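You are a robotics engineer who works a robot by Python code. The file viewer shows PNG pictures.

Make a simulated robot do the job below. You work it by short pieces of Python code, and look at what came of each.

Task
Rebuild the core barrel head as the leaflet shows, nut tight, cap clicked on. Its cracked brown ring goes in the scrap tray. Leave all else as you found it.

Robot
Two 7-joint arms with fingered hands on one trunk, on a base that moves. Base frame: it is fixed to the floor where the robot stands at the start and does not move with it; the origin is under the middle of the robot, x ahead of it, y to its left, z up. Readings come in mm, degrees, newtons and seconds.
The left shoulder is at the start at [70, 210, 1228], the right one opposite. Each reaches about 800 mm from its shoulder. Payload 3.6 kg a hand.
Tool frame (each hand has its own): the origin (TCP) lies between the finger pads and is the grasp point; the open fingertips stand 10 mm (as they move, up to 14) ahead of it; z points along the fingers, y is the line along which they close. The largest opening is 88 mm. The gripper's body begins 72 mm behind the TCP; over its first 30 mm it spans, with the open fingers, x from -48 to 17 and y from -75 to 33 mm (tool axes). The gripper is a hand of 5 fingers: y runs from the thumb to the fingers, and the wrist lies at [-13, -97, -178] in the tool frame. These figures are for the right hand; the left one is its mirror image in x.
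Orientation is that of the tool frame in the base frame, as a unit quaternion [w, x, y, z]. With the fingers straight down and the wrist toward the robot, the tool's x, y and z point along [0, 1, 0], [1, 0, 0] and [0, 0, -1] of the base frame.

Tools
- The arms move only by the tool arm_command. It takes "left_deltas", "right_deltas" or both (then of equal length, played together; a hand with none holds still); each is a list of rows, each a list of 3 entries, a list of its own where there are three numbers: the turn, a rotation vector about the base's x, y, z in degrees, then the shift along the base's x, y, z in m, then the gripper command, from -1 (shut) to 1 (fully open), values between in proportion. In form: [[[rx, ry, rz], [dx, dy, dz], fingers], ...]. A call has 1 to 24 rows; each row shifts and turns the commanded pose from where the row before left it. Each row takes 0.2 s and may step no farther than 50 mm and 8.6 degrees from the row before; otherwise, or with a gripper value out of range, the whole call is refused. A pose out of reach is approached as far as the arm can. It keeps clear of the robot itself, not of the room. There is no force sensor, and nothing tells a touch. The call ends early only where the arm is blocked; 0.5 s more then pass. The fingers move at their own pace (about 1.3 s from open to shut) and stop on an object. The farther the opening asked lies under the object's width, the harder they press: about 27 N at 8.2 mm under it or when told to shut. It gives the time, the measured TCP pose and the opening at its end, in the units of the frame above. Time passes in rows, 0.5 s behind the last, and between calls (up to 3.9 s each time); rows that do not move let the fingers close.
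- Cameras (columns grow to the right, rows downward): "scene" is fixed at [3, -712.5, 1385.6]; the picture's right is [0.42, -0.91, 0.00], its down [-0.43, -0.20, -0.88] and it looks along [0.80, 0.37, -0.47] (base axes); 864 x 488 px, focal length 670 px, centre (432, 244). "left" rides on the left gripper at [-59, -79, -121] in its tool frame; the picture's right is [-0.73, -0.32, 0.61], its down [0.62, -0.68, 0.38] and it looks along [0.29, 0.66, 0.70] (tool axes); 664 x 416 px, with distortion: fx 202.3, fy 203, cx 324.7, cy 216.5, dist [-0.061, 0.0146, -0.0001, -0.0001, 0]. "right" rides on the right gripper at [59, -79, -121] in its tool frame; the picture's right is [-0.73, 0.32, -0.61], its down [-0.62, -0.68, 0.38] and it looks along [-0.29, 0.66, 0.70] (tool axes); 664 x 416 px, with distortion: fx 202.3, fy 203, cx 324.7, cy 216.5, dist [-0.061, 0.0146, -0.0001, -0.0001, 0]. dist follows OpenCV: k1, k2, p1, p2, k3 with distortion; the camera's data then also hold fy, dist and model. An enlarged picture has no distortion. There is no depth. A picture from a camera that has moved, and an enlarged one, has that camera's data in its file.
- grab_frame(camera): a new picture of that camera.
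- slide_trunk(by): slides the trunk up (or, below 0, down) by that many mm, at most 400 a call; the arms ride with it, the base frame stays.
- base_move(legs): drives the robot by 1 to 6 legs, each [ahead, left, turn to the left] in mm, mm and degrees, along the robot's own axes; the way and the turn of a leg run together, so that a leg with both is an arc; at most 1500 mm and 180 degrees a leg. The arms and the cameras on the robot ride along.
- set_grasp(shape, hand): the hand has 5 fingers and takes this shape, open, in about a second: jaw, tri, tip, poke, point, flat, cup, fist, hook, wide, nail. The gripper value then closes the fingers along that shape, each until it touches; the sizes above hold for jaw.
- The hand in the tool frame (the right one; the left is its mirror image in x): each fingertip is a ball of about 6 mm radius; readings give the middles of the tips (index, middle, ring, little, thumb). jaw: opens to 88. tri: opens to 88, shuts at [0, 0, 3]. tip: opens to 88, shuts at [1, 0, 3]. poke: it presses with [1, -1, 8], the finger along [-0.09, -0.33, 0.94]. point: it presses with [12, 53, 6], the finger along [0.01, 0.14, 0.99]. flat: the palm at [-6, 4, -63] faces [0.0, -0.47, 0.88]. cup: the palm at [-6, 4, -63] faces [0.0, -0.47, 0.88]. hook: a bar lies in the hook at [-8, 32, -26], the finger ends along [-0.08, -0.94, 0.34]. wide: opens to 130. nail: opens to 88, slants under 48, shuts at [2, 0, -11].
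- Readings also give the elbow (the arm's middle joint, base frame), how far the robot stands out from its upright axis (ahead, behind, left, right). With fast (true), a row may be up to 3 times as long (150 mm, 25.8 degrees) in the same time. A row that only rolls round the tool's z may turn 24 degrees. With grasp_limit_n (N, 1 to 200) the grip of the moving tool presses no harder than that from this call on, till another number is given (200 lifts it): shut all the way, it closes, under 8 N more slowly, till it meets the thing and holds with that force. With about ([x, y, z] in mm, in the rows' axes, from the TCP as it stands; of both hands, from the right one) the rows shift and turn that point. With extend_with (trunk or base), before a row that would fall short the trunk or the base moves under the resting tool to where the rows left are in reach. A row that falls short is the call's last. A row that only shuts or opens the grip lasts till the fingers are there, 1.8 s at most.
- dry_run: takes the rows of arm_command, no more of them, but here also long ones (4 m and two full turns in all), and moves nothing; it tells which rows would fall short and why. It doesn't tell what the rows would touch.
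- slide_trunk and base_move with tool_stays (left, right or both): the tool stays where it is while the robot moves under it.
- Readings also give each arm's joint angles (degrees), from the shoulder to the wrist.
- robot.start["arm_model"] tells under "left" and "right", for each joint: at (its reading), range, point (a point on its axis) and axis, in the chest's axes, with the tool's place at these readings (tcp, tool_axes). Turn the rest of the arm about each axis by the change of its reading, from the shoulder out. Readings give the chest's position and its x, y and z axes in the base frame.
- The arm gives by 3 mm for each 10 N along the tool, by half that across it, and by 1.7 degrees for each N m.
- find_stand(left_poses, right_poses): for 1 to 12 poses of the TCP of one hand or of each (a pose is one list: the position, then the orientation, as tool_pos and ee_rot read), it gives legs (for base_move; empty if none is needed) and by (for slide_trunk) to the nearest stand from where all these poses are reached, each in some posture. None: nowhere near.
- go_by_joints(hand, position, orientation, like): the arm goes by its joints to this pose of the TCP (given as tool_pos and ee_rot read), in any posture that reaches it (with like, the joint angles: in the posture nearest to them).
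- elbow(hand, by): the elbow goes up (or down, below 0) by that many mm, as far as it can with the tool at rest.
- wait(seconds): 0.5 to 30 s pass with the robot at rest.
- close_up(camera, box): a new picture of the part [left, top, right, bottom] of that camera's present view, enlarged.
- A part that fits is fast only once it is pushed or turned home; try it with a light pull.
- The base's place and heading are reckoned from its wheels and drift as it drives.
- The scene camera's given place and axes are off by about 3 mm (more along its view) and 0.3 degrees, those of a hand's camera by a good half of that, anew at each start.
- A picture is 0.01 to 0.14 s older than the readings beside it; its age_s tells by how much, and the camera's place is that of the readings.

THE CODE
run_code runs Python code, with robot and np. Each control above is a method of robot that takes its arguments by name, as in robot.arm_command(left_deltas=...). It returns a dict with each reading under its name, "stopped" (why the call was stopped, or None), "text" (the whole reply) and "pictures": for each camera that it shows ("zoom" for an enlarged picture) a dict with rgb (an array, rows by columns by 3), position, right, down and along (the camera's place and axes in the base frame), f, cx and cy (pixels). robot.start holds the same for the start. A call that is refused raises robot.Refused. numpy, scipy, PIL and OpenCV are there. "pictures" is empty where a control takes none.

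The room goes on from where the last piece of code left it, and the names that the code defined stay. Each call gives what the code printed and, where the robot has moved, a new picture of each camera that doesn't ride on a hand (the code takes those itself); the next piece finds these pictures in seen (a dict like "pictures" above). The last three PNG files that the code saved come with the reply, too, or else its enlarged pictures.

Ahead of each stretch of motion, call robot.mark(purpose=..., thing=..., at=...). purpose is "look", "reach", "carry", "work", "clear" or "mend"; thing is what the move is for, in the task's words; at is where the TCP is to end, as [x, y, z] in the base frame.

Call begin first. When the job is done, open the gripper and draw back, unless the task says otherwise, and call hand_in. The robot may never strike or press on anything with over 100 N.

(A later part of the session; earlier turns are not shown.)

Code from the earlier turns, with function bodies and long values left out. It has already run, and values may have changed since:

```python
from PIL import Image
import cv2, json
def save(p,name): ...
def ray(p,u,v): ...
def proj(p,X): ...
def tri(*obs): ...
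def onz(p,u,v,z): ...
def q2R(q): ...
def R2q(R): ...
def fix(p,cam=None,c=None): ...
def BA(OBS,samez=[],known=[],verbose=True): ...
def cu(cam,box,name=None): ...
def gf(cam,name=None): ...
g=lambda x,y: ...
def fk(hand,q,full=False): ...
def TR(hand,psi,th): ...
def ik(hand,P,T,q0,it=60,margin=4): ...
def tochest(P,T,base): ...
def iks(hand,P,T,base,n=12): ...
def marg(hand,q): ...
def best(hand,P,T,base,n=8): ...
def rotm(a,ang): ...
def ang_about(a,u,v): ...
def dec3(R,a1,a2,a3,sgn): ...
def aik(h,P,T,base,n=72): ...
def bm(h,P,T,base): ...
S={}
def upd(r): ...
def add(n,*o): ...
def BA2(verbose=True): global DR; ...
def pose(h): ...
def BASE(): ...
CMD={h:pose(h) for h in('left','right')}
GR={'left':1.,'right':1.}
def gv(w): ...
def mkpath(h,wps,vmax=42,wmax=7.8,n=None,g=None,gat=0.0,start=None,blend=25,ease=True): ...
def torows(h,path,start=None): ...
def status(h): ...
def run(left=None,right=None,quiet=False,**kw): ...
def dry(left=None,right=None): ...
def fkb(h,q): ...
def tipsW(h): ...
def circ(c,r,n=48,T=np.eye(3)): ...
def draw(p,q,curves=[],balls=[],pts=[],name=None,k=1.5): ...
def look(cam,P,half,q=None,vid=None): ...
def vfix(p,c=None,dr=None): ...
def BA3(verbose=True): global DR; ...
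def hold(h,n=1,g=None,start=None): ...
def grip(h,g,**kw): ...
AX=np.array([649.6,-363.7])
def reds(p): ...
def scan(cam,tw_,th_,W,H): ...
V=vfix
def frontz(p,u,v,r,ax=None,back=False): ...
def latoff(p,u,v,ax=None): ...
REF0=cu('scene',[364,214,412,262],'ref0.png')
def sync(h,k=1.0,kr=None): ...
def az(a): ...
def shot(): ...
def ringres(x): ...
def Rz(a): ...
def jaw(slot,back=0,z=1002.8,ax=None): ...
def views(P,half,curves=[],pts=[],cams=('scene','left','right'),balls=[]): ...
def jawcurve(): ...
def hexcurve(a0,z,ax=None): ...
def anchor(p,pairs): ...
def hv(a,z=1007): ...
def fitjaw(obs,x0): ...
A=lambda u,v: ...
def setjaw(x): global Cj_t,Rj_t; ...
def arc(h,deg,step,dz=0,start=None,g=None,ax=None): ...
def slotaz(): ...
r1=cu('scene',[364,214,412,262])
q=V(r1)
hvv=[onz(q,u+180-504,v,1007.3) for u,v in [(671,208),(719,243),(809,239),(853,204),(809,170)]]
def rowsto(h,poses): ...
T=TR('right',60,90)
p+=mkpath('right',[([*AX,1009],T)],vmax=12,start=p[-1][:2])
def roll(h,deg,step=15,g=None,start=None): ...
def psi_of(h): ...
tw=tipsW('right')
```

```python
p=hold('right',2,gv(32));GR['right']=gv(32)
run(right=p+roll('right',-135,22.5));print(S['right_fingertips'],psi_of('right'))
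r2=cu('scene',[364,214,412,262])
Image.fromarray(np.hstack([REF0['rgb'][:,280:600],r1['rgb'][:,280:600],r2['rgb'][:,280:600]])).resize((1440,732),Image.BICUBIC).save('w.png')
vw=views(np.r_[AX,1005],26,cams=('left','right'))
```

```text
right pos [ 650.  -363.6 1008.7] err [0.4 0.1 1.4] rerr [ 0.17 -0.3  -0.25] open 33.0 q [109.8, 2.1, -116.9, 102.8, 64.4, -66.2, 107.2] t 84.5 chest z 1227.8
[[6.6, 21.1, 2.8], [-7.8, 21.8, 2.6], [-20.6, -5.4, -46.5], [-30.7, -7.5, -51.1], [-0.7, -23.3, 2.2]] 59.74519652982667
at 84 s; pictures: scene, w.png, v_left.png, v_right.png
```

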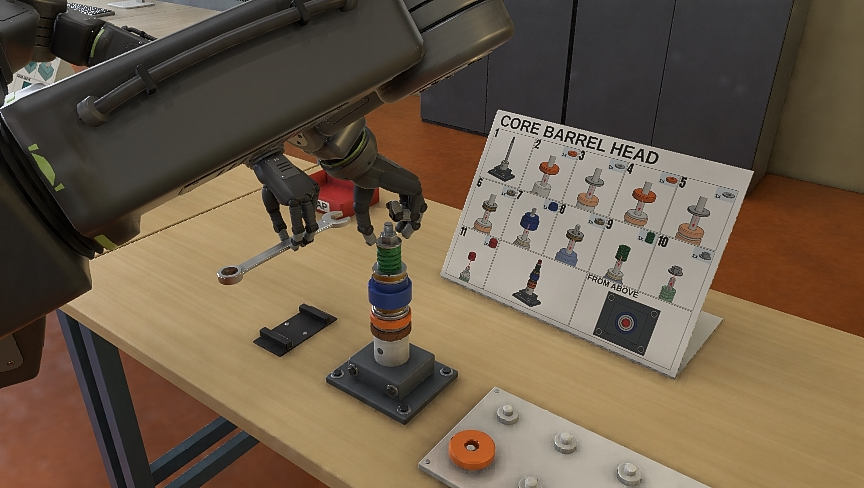

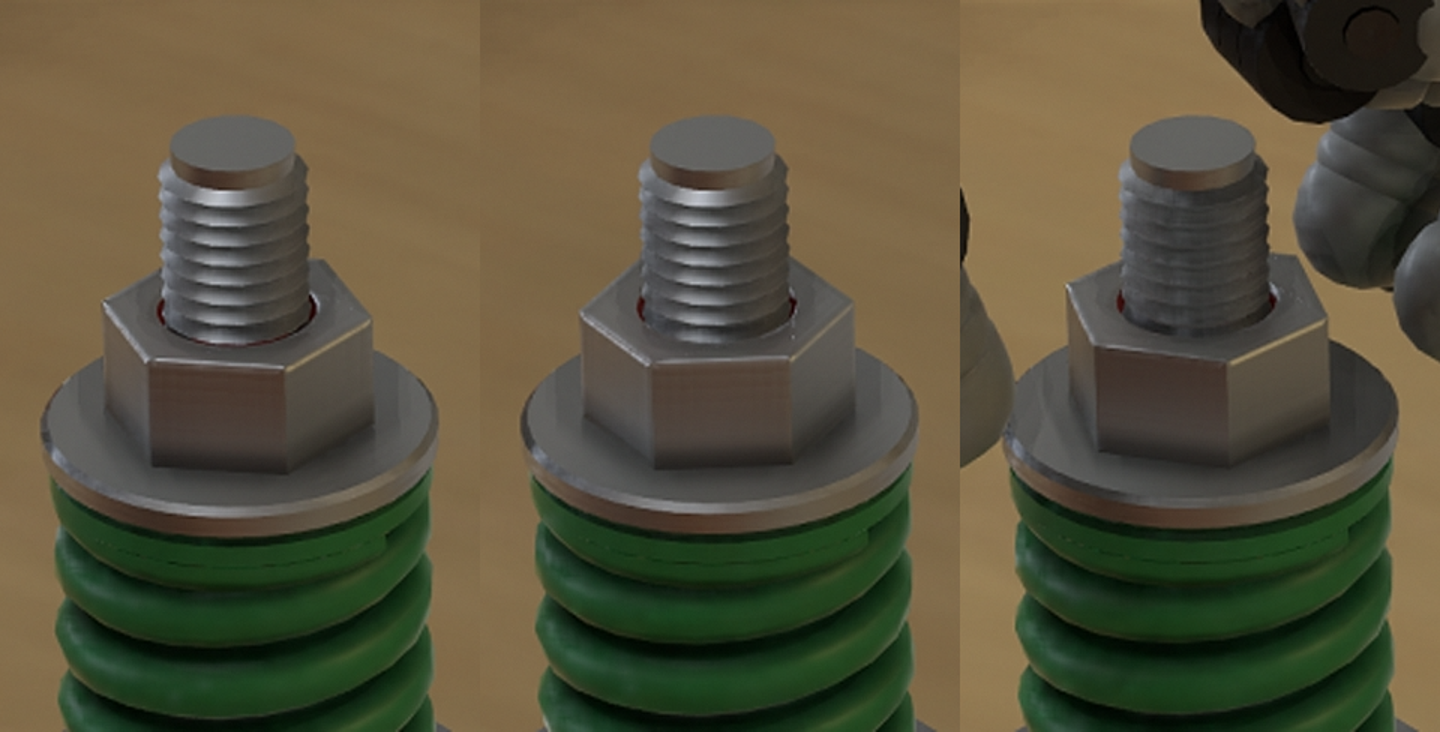

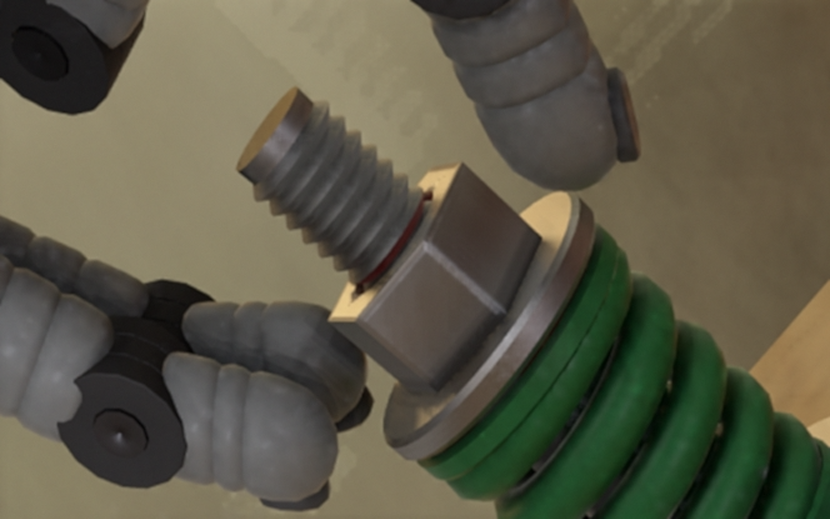

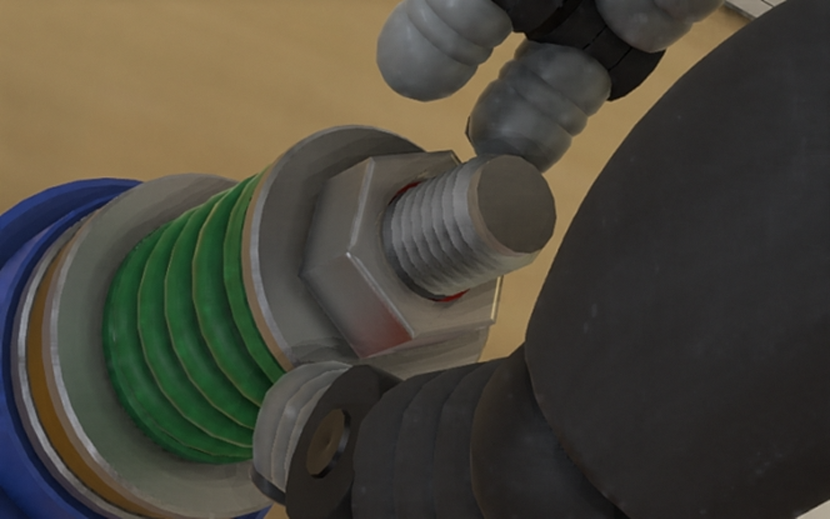

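```python
LBOX=None
def nutpic():
    p=look('left',np.r_[AX,1006],24);return p['rgb'][:,120:560]
def stroke(deg,pull=2.5):
    p=hold('right',1,-1);GR['right']=-1
    p+=roll('right',deg,20);e=p[-1]
    if pull: p+=[(e[0]+[0,0,pull],e[1],-1)]
    run(right=p,quiet=True);print('turned',round(psi_of('right')),S['right_tool_pos'],S['right_opening'],S['time_s'])
def back(deg,dz):
    P,T=CMD['right'];g=gv(31);GR['right']=g
    p=[(P,T,g),(P+[0,0,dz],T,g)];p+=roll('right',deg,22.5,start=p[-1][:2])
    run(right=p,quiet=True);print('back',round(psi_of('right')),S['right_tool_pos'],S['right_opening'],S['right_joint angles'])
ims=[]
robot.mark(purpose='work',thing='nut (unscrew by hand)',at=[*AX,1010])
stroke(132);ims.append(nutpic());back(-172,-1.8);ims.append(nutpic())
stroke(172);ims.append(nutpic())
Image.fromarray(np.hstack(ims)).save('w.png')
```

```text
turned 192 [648.4, -365.1, 1007.9] 13.5 87.4
back 20 [649.4, -363.3, 1008.4] 32.2 [112.0, -12.2, -120.8, 87.7, 85.7, -81.5, 133.7]
turned 192 [651.2, -364.6, 1009.2] 14.5 94.6
at 95 s; pictures: scene, w.png
```

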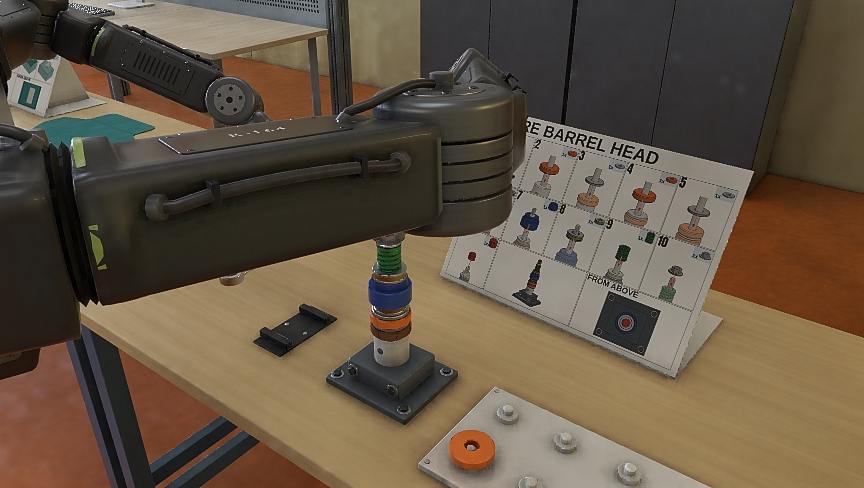

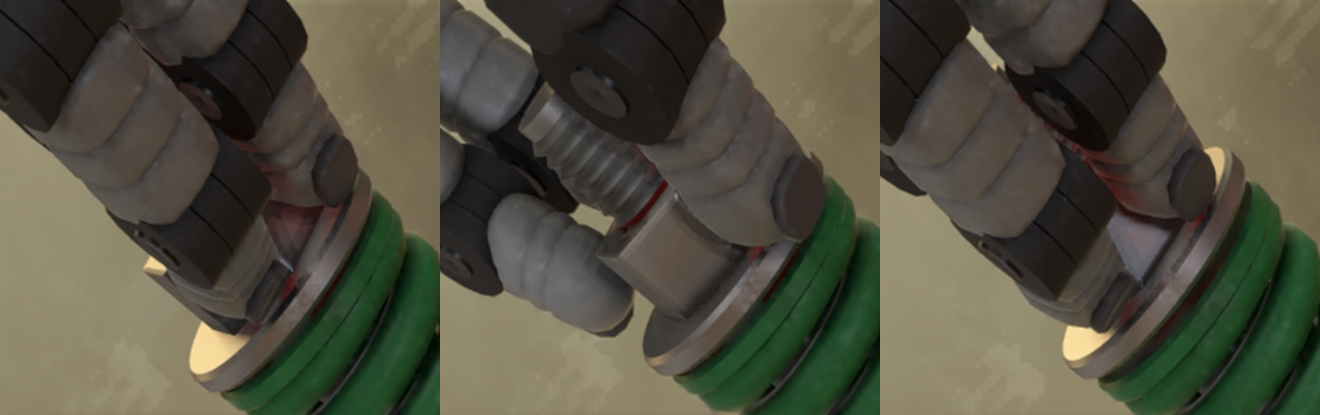

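```python
ims=[]
back(-166,-1.6)
for i in range(3):
    stroke(166);ims.append(nutpic())
    if i<2: back(-166,-1.7)
Image.fromarray(np.hstack(ims)).save('w.png');print(CMD['right'][0],S['left_fingertips'],S['left_opening'])
L5=gf('left','l5.png')
```

```text
back 26 [649.2, -362.8, 1009.6] 31.1 [110.8, -9.2, -118.7, 91.0, 80.5, -81.2, 130.6]
turned 192 [648.9, -366.1, 1009.9] 13.0 102.1
back 26 [648.5, -363.2, 1010.7] 30.8 [110.8, -9.4, -118.7, 91.0, 80.5, -81.2, 130.6]
turned 192 [650.8, -363.2, 1010.8] 12.9 109.7
back 26 [649.3, -363.9, 1011.8] 30.2 [110.8, -9.2, -118.4, 90.8, 80.6, -81.6, 130.0]
turned 192 [648.1, -364.2, 1011.9] 15.3 117.3
[ 649.6 -363.7 1013. ] [[-6.7, 12.7, 2.8], [7.7, 11.6, 3.5], [21.1, -2.9, -55.3], [30.7, -5.2, -60.5], [0.2, -16.1, 0.9]] 13.6
at 117 s; pictures: scene, w.png, l5.png
```

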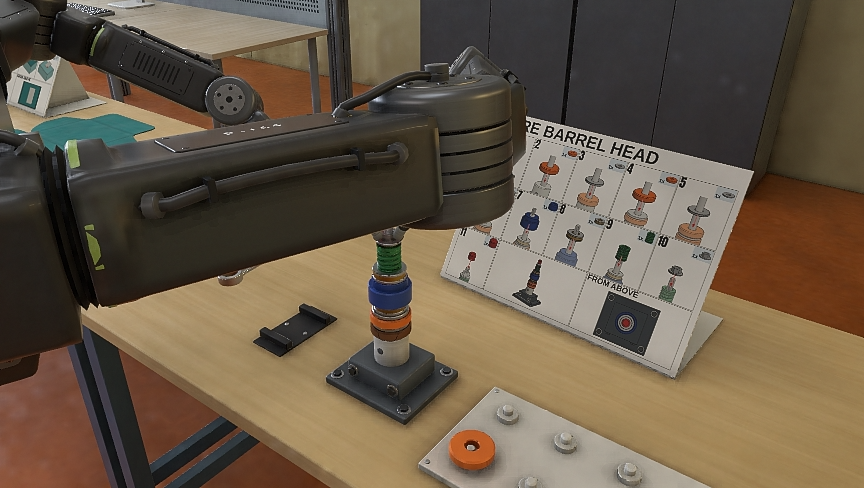

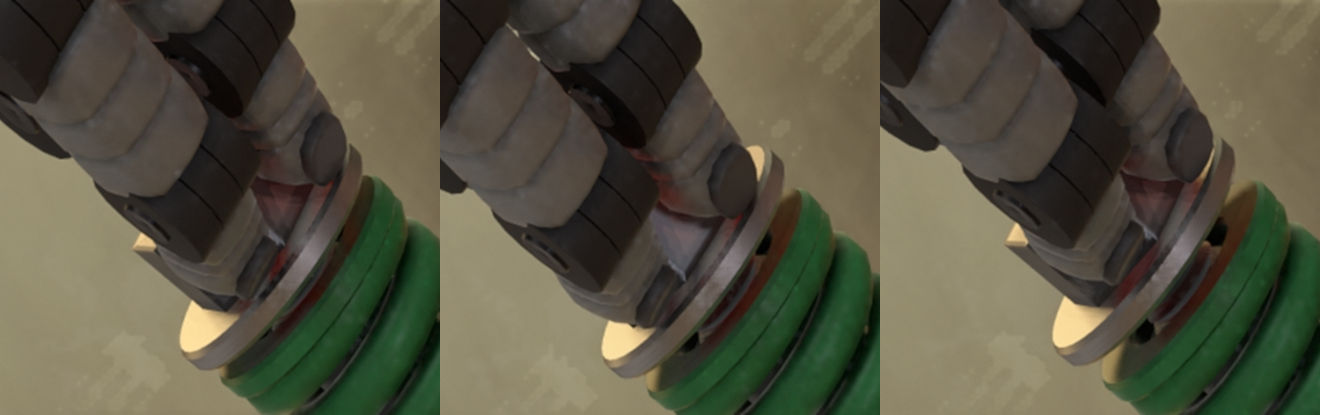

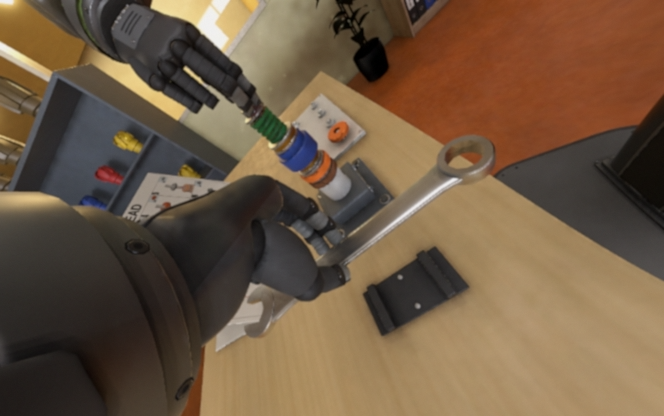

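```python
P,T=CMD['right'];g=gv(31)
p=[(P,T,g),(P+[0,0,-1.5],T,gv(50))];GR['right']=1.
p+=roll('right',-92,23,start=p[-1][:2]);TO=p[-1][1]
THUMB=np.array([0,-50.2,1.2])
def orbpose(a,R,z): return np.r_[AX,z]+R*az(a)-TO@THUMB
A0=190.
p+=mkpath('right',[(orbpose(A0,21,1010.5),TO)],n=2,start=p[-1][:2])
robot.mark(purpose='work',thing='nut (run it up with the thumb)',at=p[-1][0].tolist())
run(right=p);tw=tipsW('right');print(tw[4],S['right_fingertips'])
def nutviews(zb,cams=('left','scene')):
    return views(np.r_[AX,zb+8],28,curves=[circ([*AX,zb],16),circ([*AX,1021.7],5)],balls=tipsW('right')[[4]],cams=cams)
vw=nutviews(999.7)
```

```text
right pos [ 678.8 -358.2 1011. ] err [ 0.44  0.43 -0.7 ] rerr [-0.15 -0.18 -0.18] open 82.1 q [114.9, 3.3, -127.1, 96.7, 73.2, -29.3, 65.8] t 121.1 chest z 1232.4
[ 628.96 -366.93 1010.57] [[7.3, 48.9, 1.9], [-6.8, 49.4, 2.5], [-21.6, -6.3, -46.0], [-30.7, -6.3, -51.9], [-0.1, -50.6, 0.3]]
at 124 s; pictures: scene, v_left.png, v_scene.png
```

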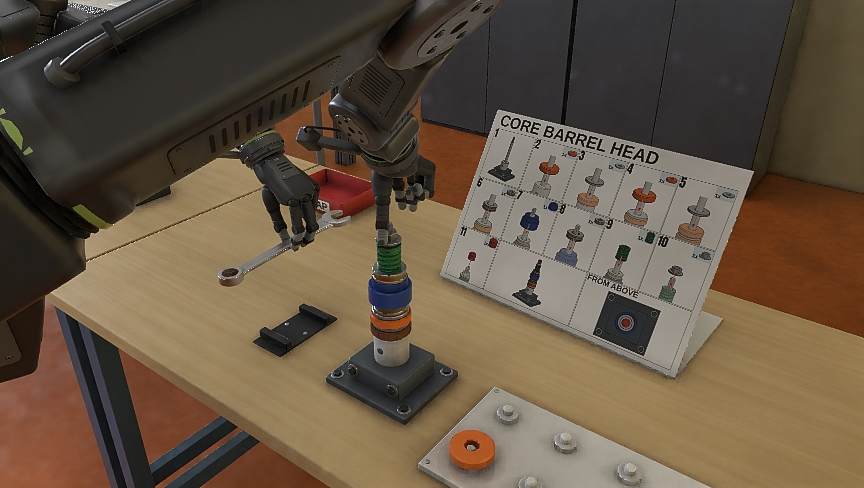

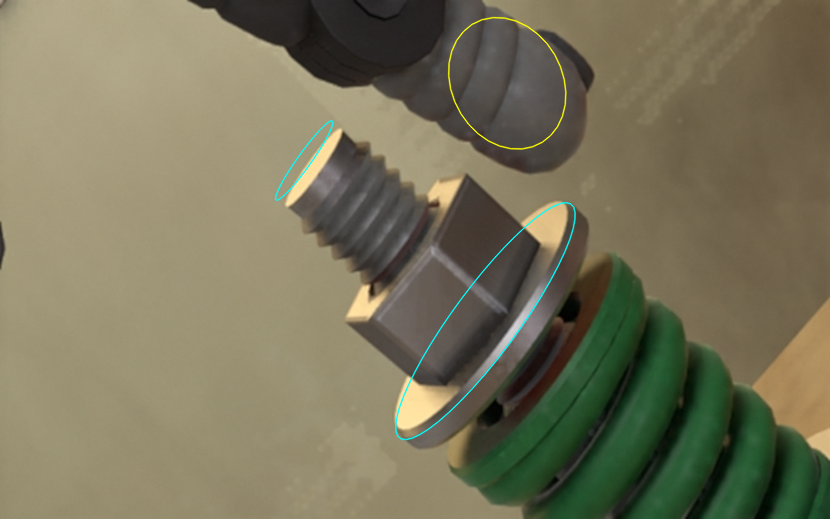

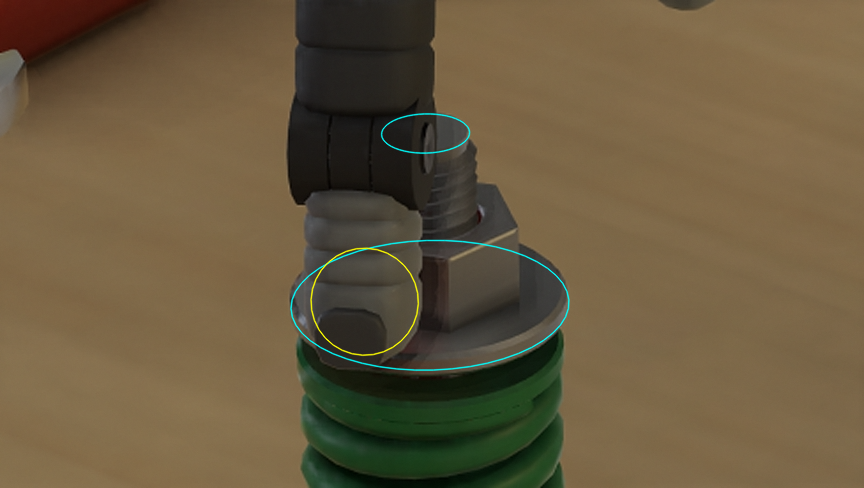

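```python
THUMB=np.array([0,-40.3,2.0]);GO=gv(68)
def orbit(turns,zc,R=16.3,per=12,pitch=1.75,a0=A0):
    n=int(round(abs(turns)*per));s=np.sign(turns)
    return [(orbpose(a0+s*360*i/per,R,zc+s*pitch*i/per),TO,GO) for i in range(1,n+1)]
zc=1009.6
GR['right']=GO
pre=[(orbpose(A0,28,zc)+0,TO,GO),(orbpose(A0,21,zc),TO,GO)]
run(right=pre);print(S['right_fingertips'][4],tipsW('right')[4])
run(right=orbit(2,zc));print(S['right_fingertips'][4],tipsW('right')[4])
vw=nutviews(998.8+3.5)
```

```text
right pos [ 671.2 -360.8 1012.3] err [ 2.59 -0.45  0.7 ] rerr [-0.13 -0.34 -0.18] open 68.1 q [112.3, 7.1, -123.0, 99.4, 69.9, -33.8, 65.3] t 126.7 chest z 1232.6
[0.0, -40.0, 4.1] [ 631.81 -367.63 1007.98]
right pos [ 673.3 -359.9 1015. ] err [ 0.06 -0.37 -0.1 ] rerr [ 0.03 -0.32 -0.18] open 68.6 q [107.2, 9.7, -116.4, 98.6, 68.9, -39.8, 60.6] t 132.0 chest z 1230.9
[0.3, -40.8, 2.7] [ 633.06 -366.56 1012.07]
at 132 s; pictures: scene, v_left.png, v_scene.png
```

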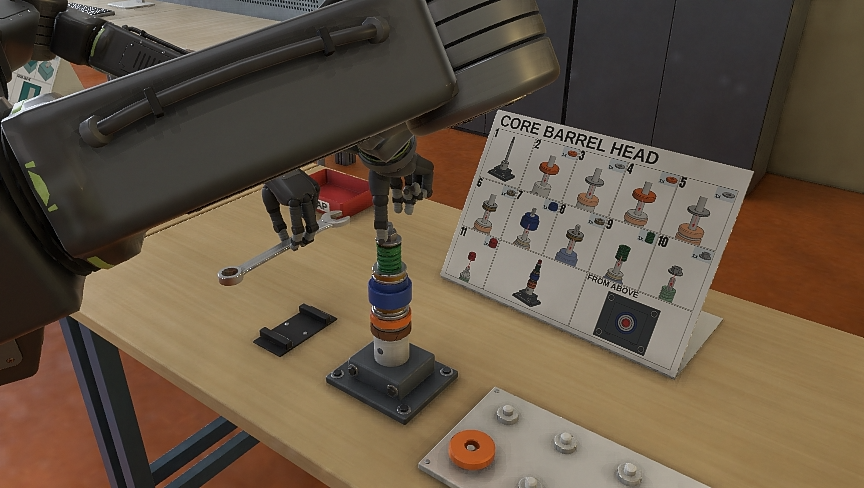

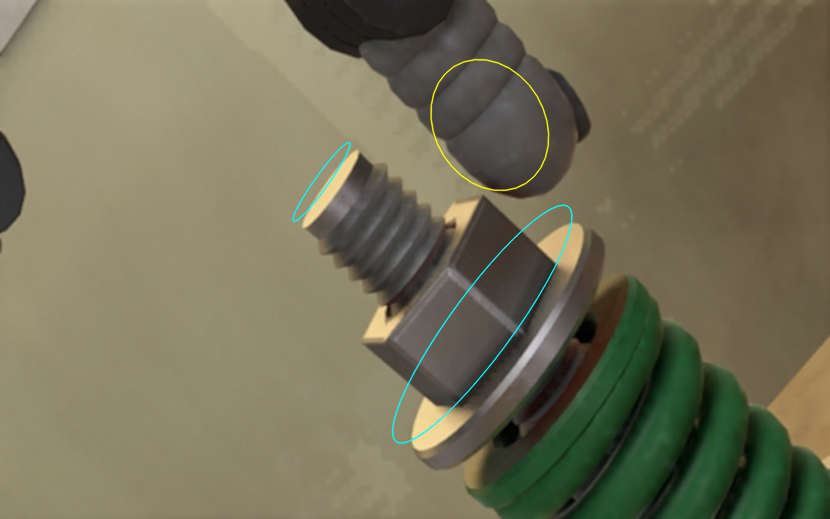

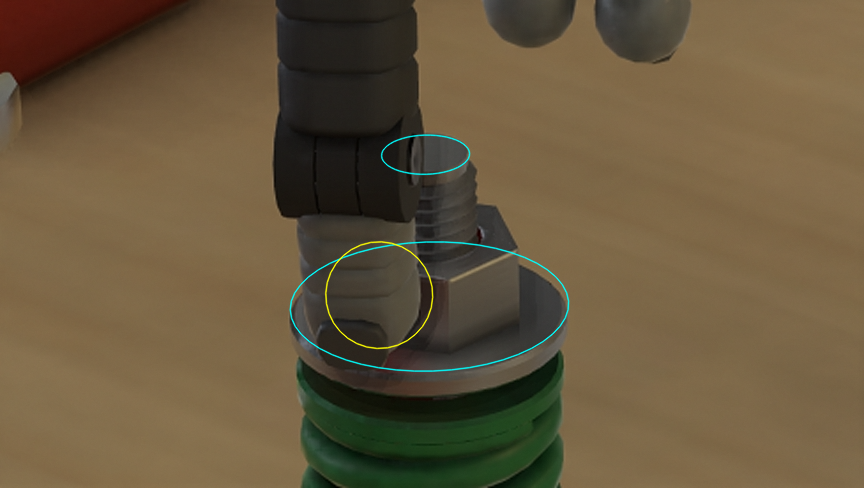

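```python
THUMB=np.array([0,-40.5,2.8]);zc=1009.0
run(right=[(orbpose(A0,15,zc),TO,GO)]+orbit(1,zc,R=13.3));print(S['right_fingertips'][4],tipsW('right')[4])
vw=nutviews(998.8+1.75)
```

```text
right pos [ 675.6 -358.3 1011.1] err [-0.79  0.68 -2.45] rerr [ 0.1  -0.24 -0.34] open 67.7 q [106.2, 9.1, -116.3, 97.3, 68.7, -39.8, 60.2] t 135.2 chest z 1230.4
[1.2, -41.8, 2.1] [ 634.2  -364.12 1008.82]
at 135 s; pictures: scene, v_left.png, v_scene.png
```

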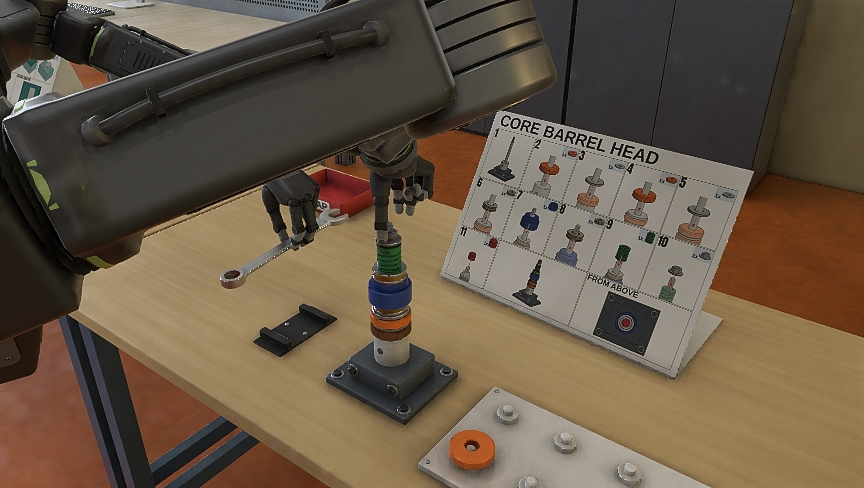

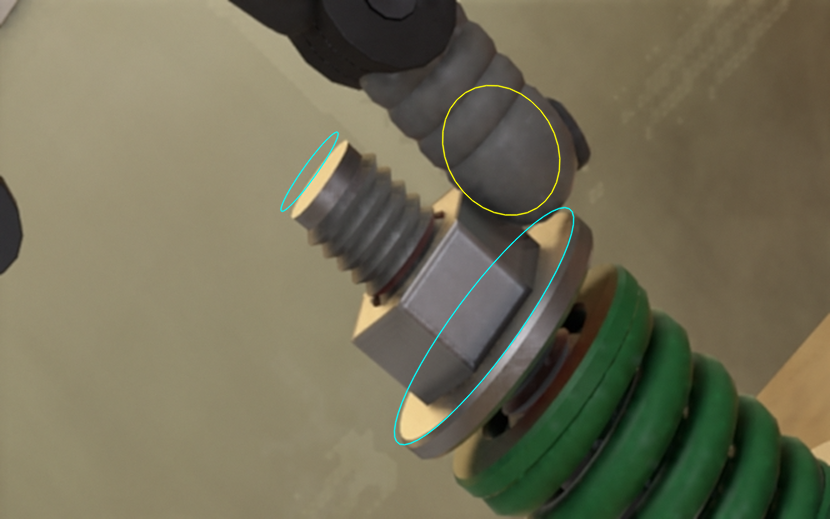

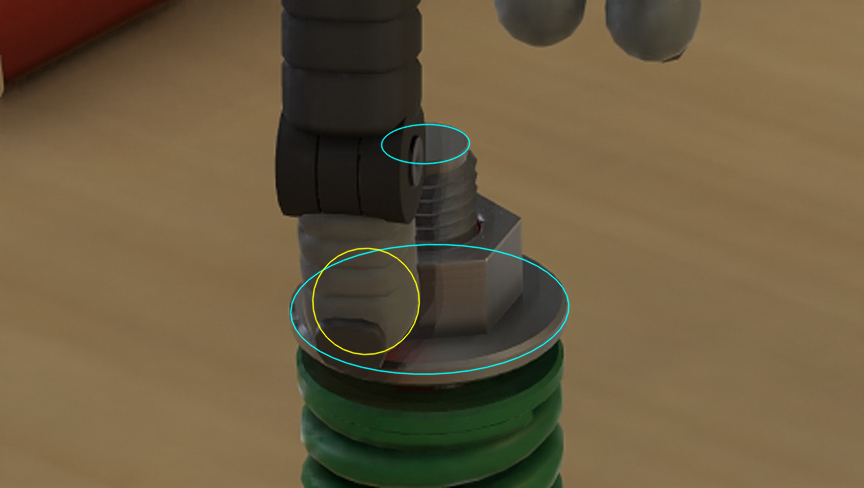

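```python
robot.mark(purpose='work',thing='nut',at=[*AX,1018])
p=mkpath('right',[([*AX,1012.3],TO)],n=3,g=gv(28),gat=0.34)
run(right=p+[p[-1]]*2)
grip('right',-1)
run(right=mkpath('right',[([*AX,1017.5],None)],n=2));print(S['right_fingertips'])
vw=nutviews(999.2)
```

```text
right pos [ 650.9 -364.7 1010.9] err [ 1.3 -1.  -1.4] rerr [-0.06 -0.25 -0.18] open 29.8 q [107.2, 12.8, -117.3, 104.3, 64.0, -40.5, 65.1] t 136.7 chest z 1234.0
right pos [ 649.6 -363.7 1010.9] err [ 0.  -0.  -1.4] rerr [ 0.12 -0.4  -0.18] open 16.9 q [107.2, 12.8, -117.2, 104.4, 63.8, -40.5, 65.3] t 137.9 chest z 1234.0
[[7.1, 12.6, 4.5], [-6.4, 12.8, 2.5], [-20.4, -5.9, -49.3], [-30.4, -6.3, -53.9], [-0.2, -15.3, 1.9]]
right pos [ 649.1 -364.2 1018. ] err [-0.5 -0.5  0.5] rerr [ 0.03 -0.32 -0.18] open 12.8 q [108.0, 12.9, -116.8, 104.6, 65.0, -40.8, 64.7] t 138.9 chest z 1234.7
[[7.6, 8.2, 2.0], [-7.7, 11.4, 2.9], [-21.5, -4.4, -54.2], [-29.7, -5.1, -57.6], [-0.2, -9.9, 0.7]]
at 139 s; pictures: scene, v_left.png, v_scene.png
```

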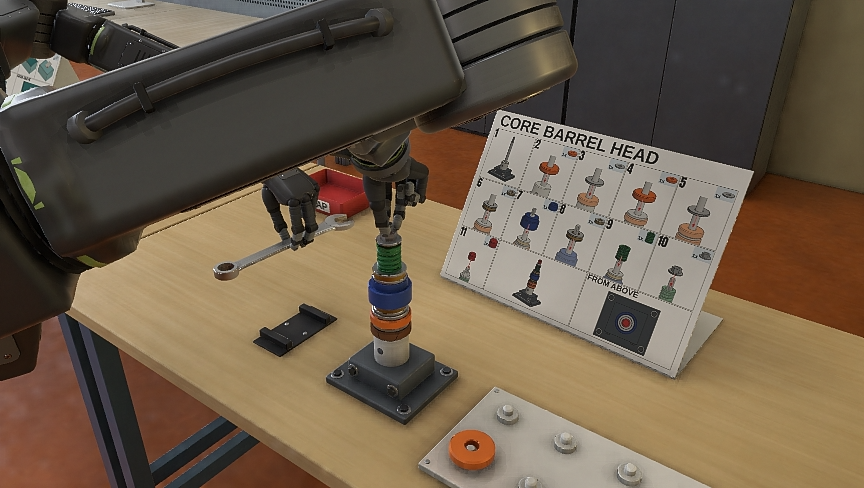

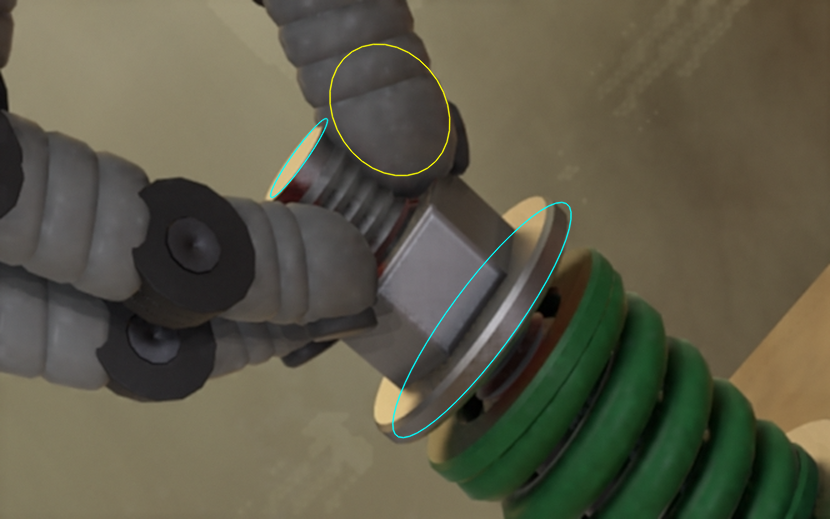

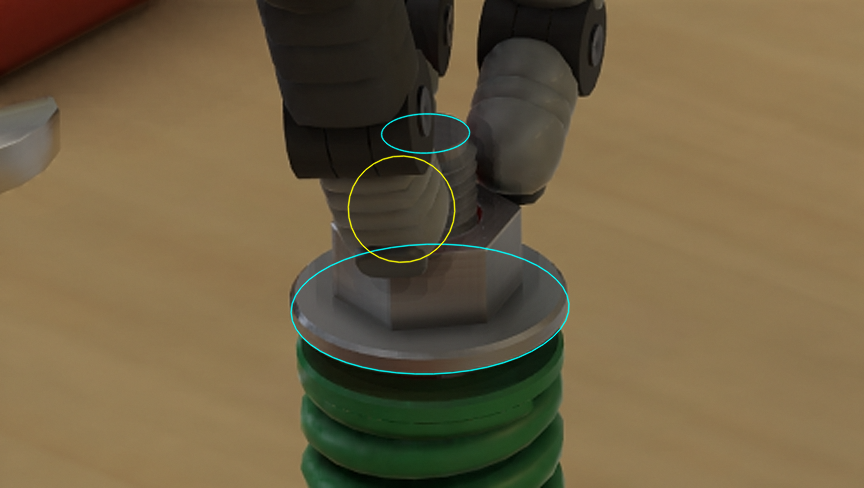

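```python
robot.mark(purpose='work',thing='nut (run it up with the thumb)',at=orbpose(A0,10,1011).tolist())
P,T=CMD['right'];GR['right']=GO;zc=1009.3
p=[(P,T,gv(40)),(P,T,GO),((P+orbpose(A0,22,zc))/2,TO,GO),(orbpose(A0,22,zc),TO,GO),(orbpose(A0,15,zc),TO,GO)]
run(right=p+orbit(1,zc,R=10,per=16));print(S['right_fingertips'][4],tipsW('right')[4])
vw=nutviews(999.2+1.75)
print(S['left_fingertips'],S['left_opening'])
```

```text
right pos [ 679.2 -356.4 1013. ] err [-0.44  2.   -0.85] rerr [ 0.03 -0.32 -0.18] open 70.1 q [107.2, 8.2, -117.1, 96.6, 70.1, -38.9, 60.0] t 144.7 chest z 1230.3
[0.7, -43.0, 2.1] [ 636.72 -363.04 1010.66]
[[-7.2, 12.1, 3.0], [8.0, 12.1, 3.1], [21.1, -2.9, -55.3], [30.7, -5.2, -60.5], [-0.2, -14.2, 1.6]] 13.2
at 145 s; pictures: scene, v_left.png, v_scene.png
```

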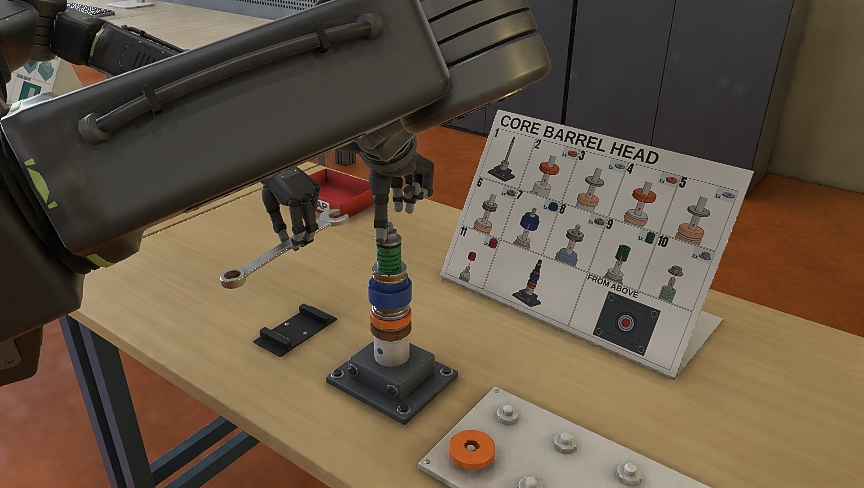

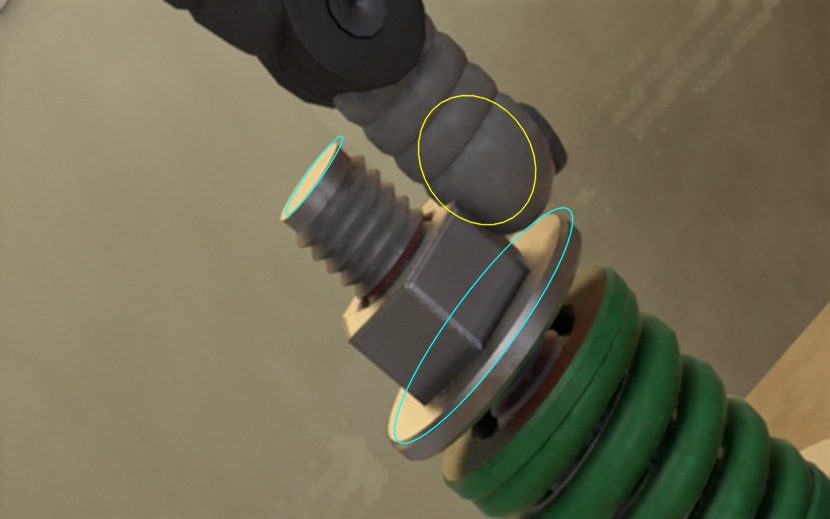

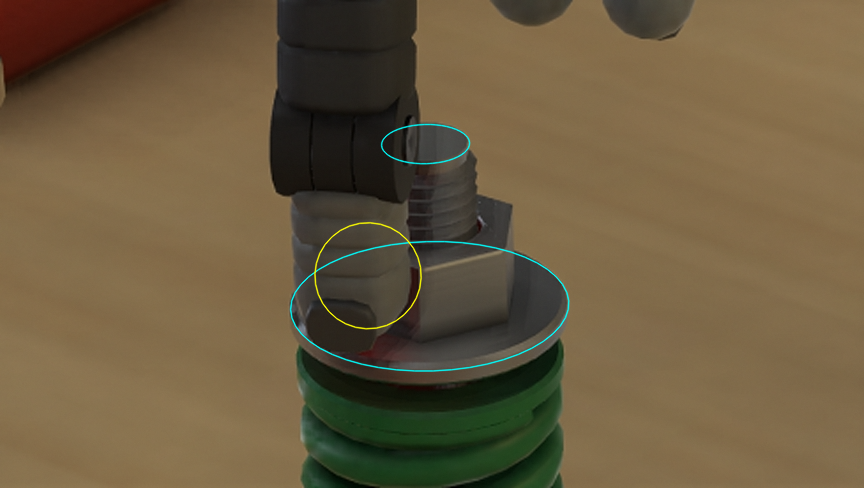

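```python
def sweep(h,deg,dz,g,start):
    P0,T0=start;a=abs(deg);n=int(np.ceil((a-16)/23));steps=[8]+[(a-16)/n]*n+[8];out=[];c=0
    for i,s in enumerate(steps):
        c+=s*np.sign(deg);out.append((P0+[0,0,dz*(0.5 if i<len(steps)-1 else 1)],T0@Rz(-c),g))
    return out
def cycle(deg,backdeg,dz,lim=14,dzb=0):
    P,T=CMD['right'];p=[(P,T,-1)];p+=sweep('right',deg,dz,-1,(P,T));e=p[-1];g=gv(30)
    p+=[(e[0],e[1],g)]+sweep('right',backdeg,dzb,g,e[:2]);run(right=p,quiet=True,grasp_limit_n=lim)
SB=[366,208,410,262]
def spic(zpred=None):
    p=cu('scene',SB);q=V(p);im=np.ascontiguousarray(p['rgb']).copy();f=az(208.7)
    for z in range(994,1023,2):
        u,v=proj(q,np.r_[AX,z]+16*f)[0];cv2.line(im,(int(u)-(14 if z%10==0 else 5),int(round(v))),(int(u)+5,int(round(v))),(0,255,255),1)
        if z%10==0: cv2.putText(im,str(z),(int(u)+8,int(v)+4),0,0.4,(0,255,255),1)
    return im[:,290:590]
def montage(ims,name='w.png',per=5):
    rows=[]
    for i in range(0,len(ims),per):
        r=ims[i:i+per];r=r+[np.zeros_like(r[0])]*((per if len(ims)>per else len(ims))-len(r));rows.append(np.hstack(r))
    Image.fromarray(np.vstack(rows)).save(name)
robot.mark(purpose='work',thing='nut (unscrew by hand)',at=[*AX,1014])
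sync('right',0,0.7)
p=mkpath('right',[([*AX,1012],TR('right',100,90))],n=2,g=gv(50))
p+=sweep('right',-74,0,gv(30),p[-1][:2]);run(right=p)
ims=[spic()]
for i in range(3):
    cycle(166,-166,0.75);ims.append(spic());print(S['time_s'],S['right_tool_pos'],S['right_opening'])
montage(ims)
```

```text
right pos [ 649.4 -363.8 1010. ] err [-0.2 -0.1 -2. ] rerr [ 0.05 -0.22  0.02] open 30.0 q [110.8, -9.0, -118.4, 91.0, 80.6, -81.2, 130.0] t 146.7 chest z 1231.2
153.2 [651.4, -363.0, 1011.8] 29.9
159.5 [650.4, -363.0, 1011.9] 31.4
166.2 [650.0, -363.0, 1013.9] 32.1
at 166 s; pictures: scene, w.png
```

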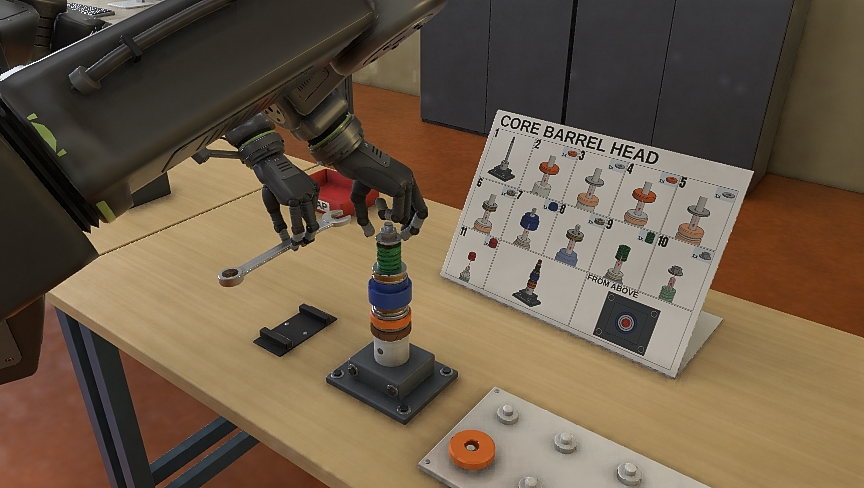

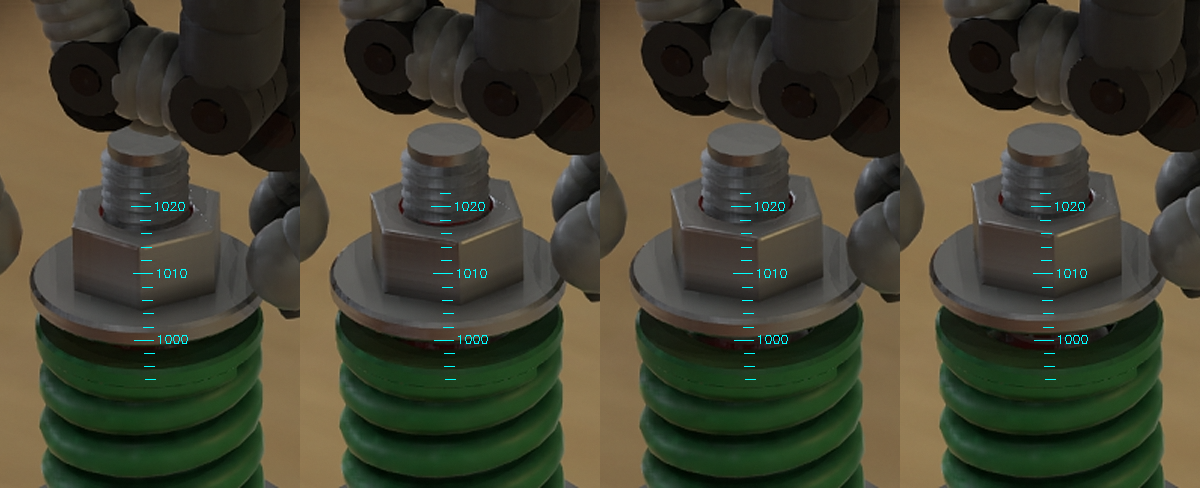

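```python
ims=[spic()]
for i in range(3):
    cycle(166,-166,0.6,lim=22);ims.append(spic());print(S['time_s'],S['right_tool_pos'],S['right_opening'])
montage(ims)
```

```text
172.8 [649.1, -362.8, 1013.9] 31.6
179.8 [650.1, -363.6, 1015.1] 29.8
186.8 [649.5, -363.9, 1014.8] 30.3
at 187 s; pictures: scene, w.png
```

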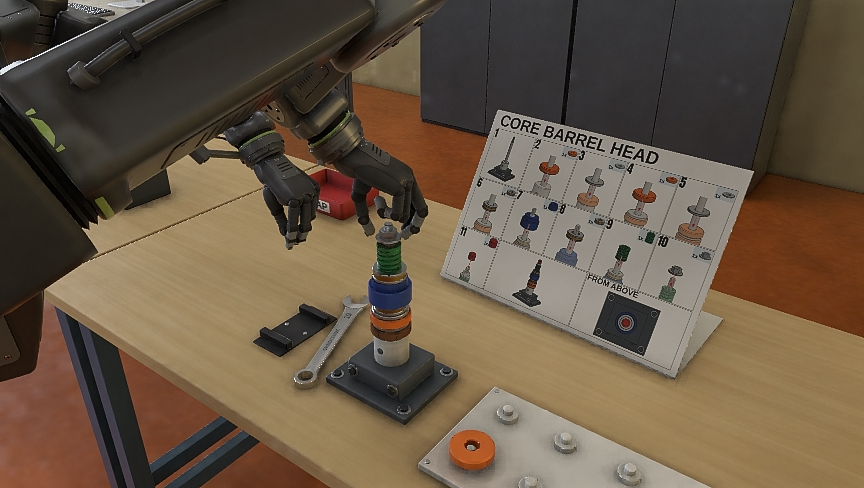

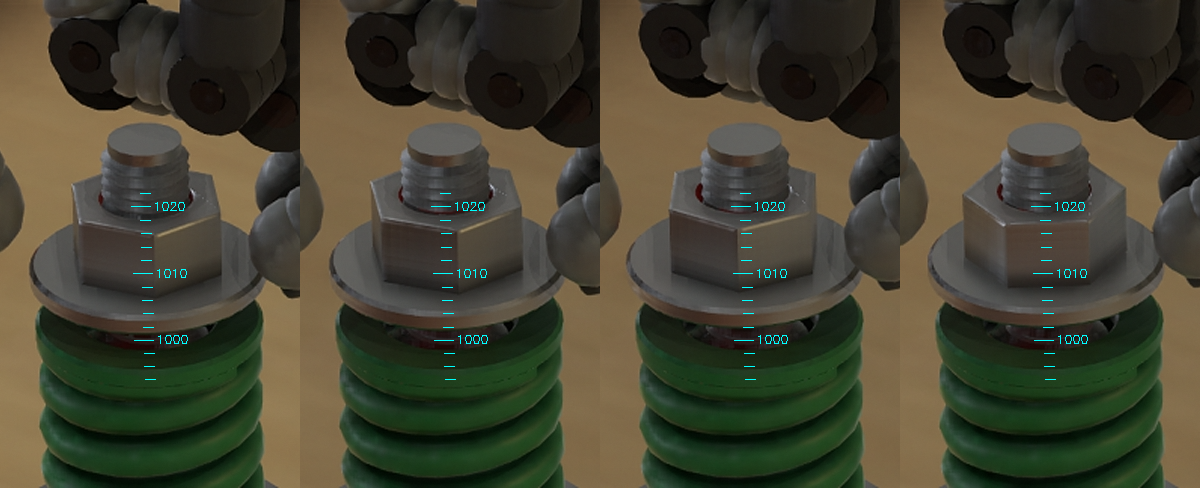

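```python
print(S['left_opening'],S['left_fingertips'])
robot.mark(purpose='carry',thing='nut',at=[*AX,1022])
p=sweep('right',35.5,-1.0,gv(26),CMD['right']);run(right=p)
grip('right',-1,grasp_limit_n=8);print(tipsW('right')[[0,1,4]])
run(right=mkpath('right',[(CMD['right'][0]+[0,0,6],None)],n=2));print(S['right_fingertips'])
vw=nutviews(1008.3,cams=('left','scene','right'))
```

```text
0.1 [[-8.9, 3.1, 3.5], [6.0, 0.9, 2.9], [21.4, -4.0, -54.8], [31.4, -3.7, -58.4], [-3.0, 0.4, 1.3]]
right pos [ 648.7 -362.7 1015. ] err [-0.9   1.   -0.05] rerr [-0.22  0.14 -0.32] open 25.0 q [108.7, 3.1, -115.6, 103.1, 63.5, -66.9, 104.9] t 188.0 chest z 1232.3
right pos [ 648.5 -363.2 1015.1] err [-1.1   0.5   0.05] rerr [-0.06  0.1  -0.32] open 16.5 q [108.7, 3.1, -115.6, 103.1, 63.6, -66.9, 105.0] t 189.4 chest z 1232.4
[[7.1, 13.6, 3.5], [-6.6, 14.5, 3.0], [-20.9, -6.0, -50.4], [-29.7, -7.3, -55.5], [-0.2, -12.9, 1.9]]
[[ 663.83 -363.54 1011.57]
 [ 658.02 -375.98 1012.1 ]
 [ 637.1  -357.16 1013.21]]
right pos [ 649.4 -364.  1019.2] err [-0.2  -0.3  -1.85] rerr [ 0.04  0.16 -0.32] open 15.0 q [109.1, 3.3, -115.1, 103.1, 64.2, -67.1, 104.4] t 190.4 chest z 1232.3
[[7.1, 13.6, 3.5], [-6.6, 14.5, 3.0], [-20.4, -5.6, -54.5], [-31.2, -5.3, -59.3], [-0.2, -12.9, 1.9]]
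at 190 s; pictures: scene, v_left.png, v_scene.png, v_right.png
```

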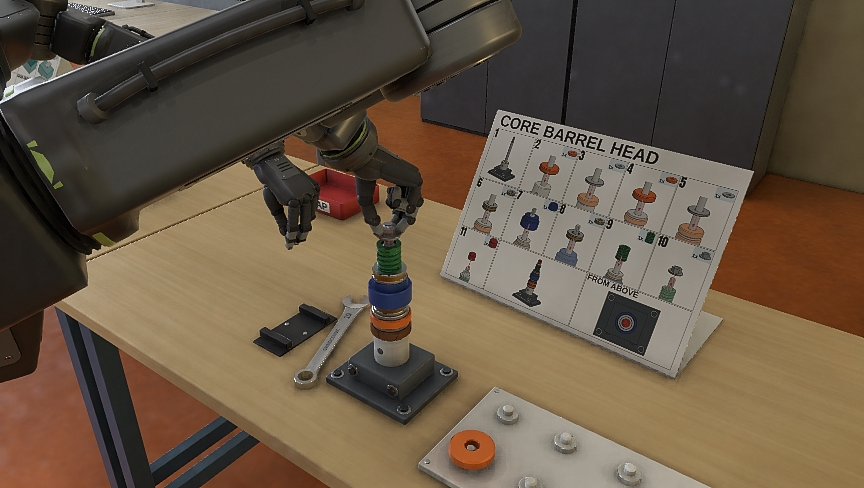

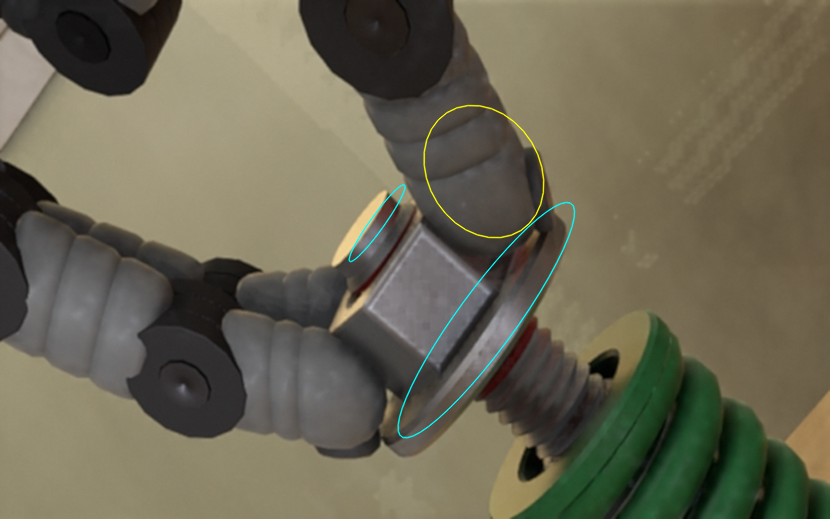

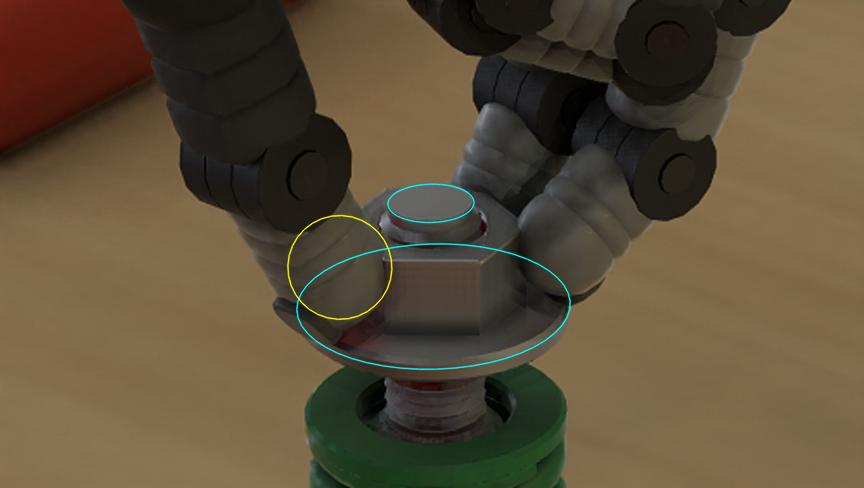

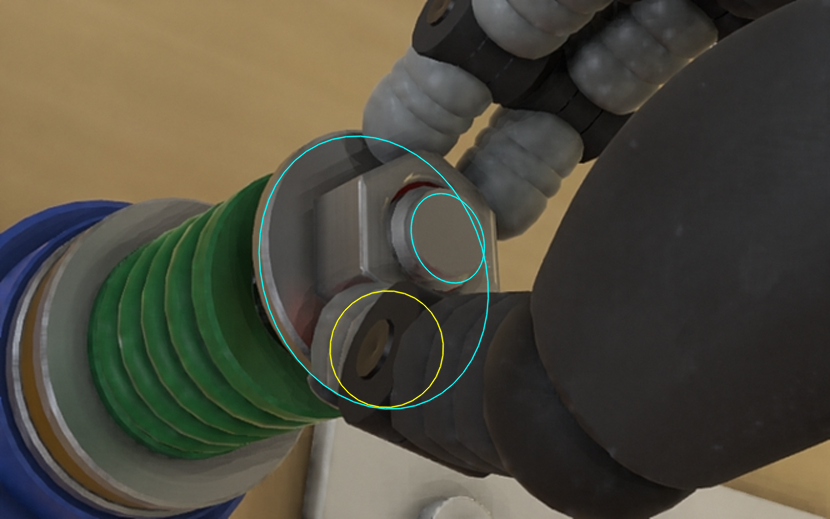

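```python
NUTP=np.array([540,-395.])
robot.mark(purpose='carry',thing='nut',at=[*NUTP,795])
run(right=mkpath('right',[([*AX,1042],None)],vmax=8,ease=False));print(S['right_fingertips'])
k1=look('scene',np.r_[AX,1028],28);save(k1,'k1.png')
if S['right_opening']>13:
    T=TR('right',101.5,90)
    p=mkpath('right',[([600,-385,1035],TR('right',72,90)),([*NUTP,940],TR('right',92,90)),([*NUTP,808],T)],vmax=36)
    dry(right=p);run(right=p);print(S['right_fingertips'])
    vw=views(np.r_[NUTP,797],32,curves=[circ([*NUTP,783],16),circ(pose('right')[0]-[0,0,12],16)],cams=('left','right'))
```

```text
right pos [ 649.4 -364.  1039.8] err [-0.2 -0.3 -2.2] rerr [-0.02  0.26 -0.32] open 14.9 q [110.9, 4.2, -113.1, 103.2, 66.8, -68.2, 102.2] t 191.6 chest z 1232.3
[[7.1, 13.6, 3.5], [-6.6, 14.5, 3.0], [-21.7, -3.6, -55.3], [-30.7, -4.9, -58.7], [-0.2, -12.9, 1.9]]
10 rows: every row is in reach
right fingertips at the last pose, as now bent (base frame): [[552.0, -385.0, 804.0], [555.0, -399.0, 804.0], [540.0, -416.0, 862.0], [541.0, -426.0, 866.0], [527.0, -397.0, 805.0]]
right pos [ 539.3 -394.8  808. ] err [-0.7  0.2  0. ] rerr [ 0.25 -0.06 -0.22] open 13.3 q [79.5, 23.9, -128.0, 109.2, 15.7, -40.5, 85.1] t 194.2 chest z 1234.4
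[[8.7, 12.7, 3.0], [-7.8, 15.3, 3.9], [-21.7, -3.6, -55.3], [-30.7, -4.9, -58.7], [0.2, -11.4, 1.4]]
at 194 s; pictures: scene, k1.png, v_left.png, v_right.png
```

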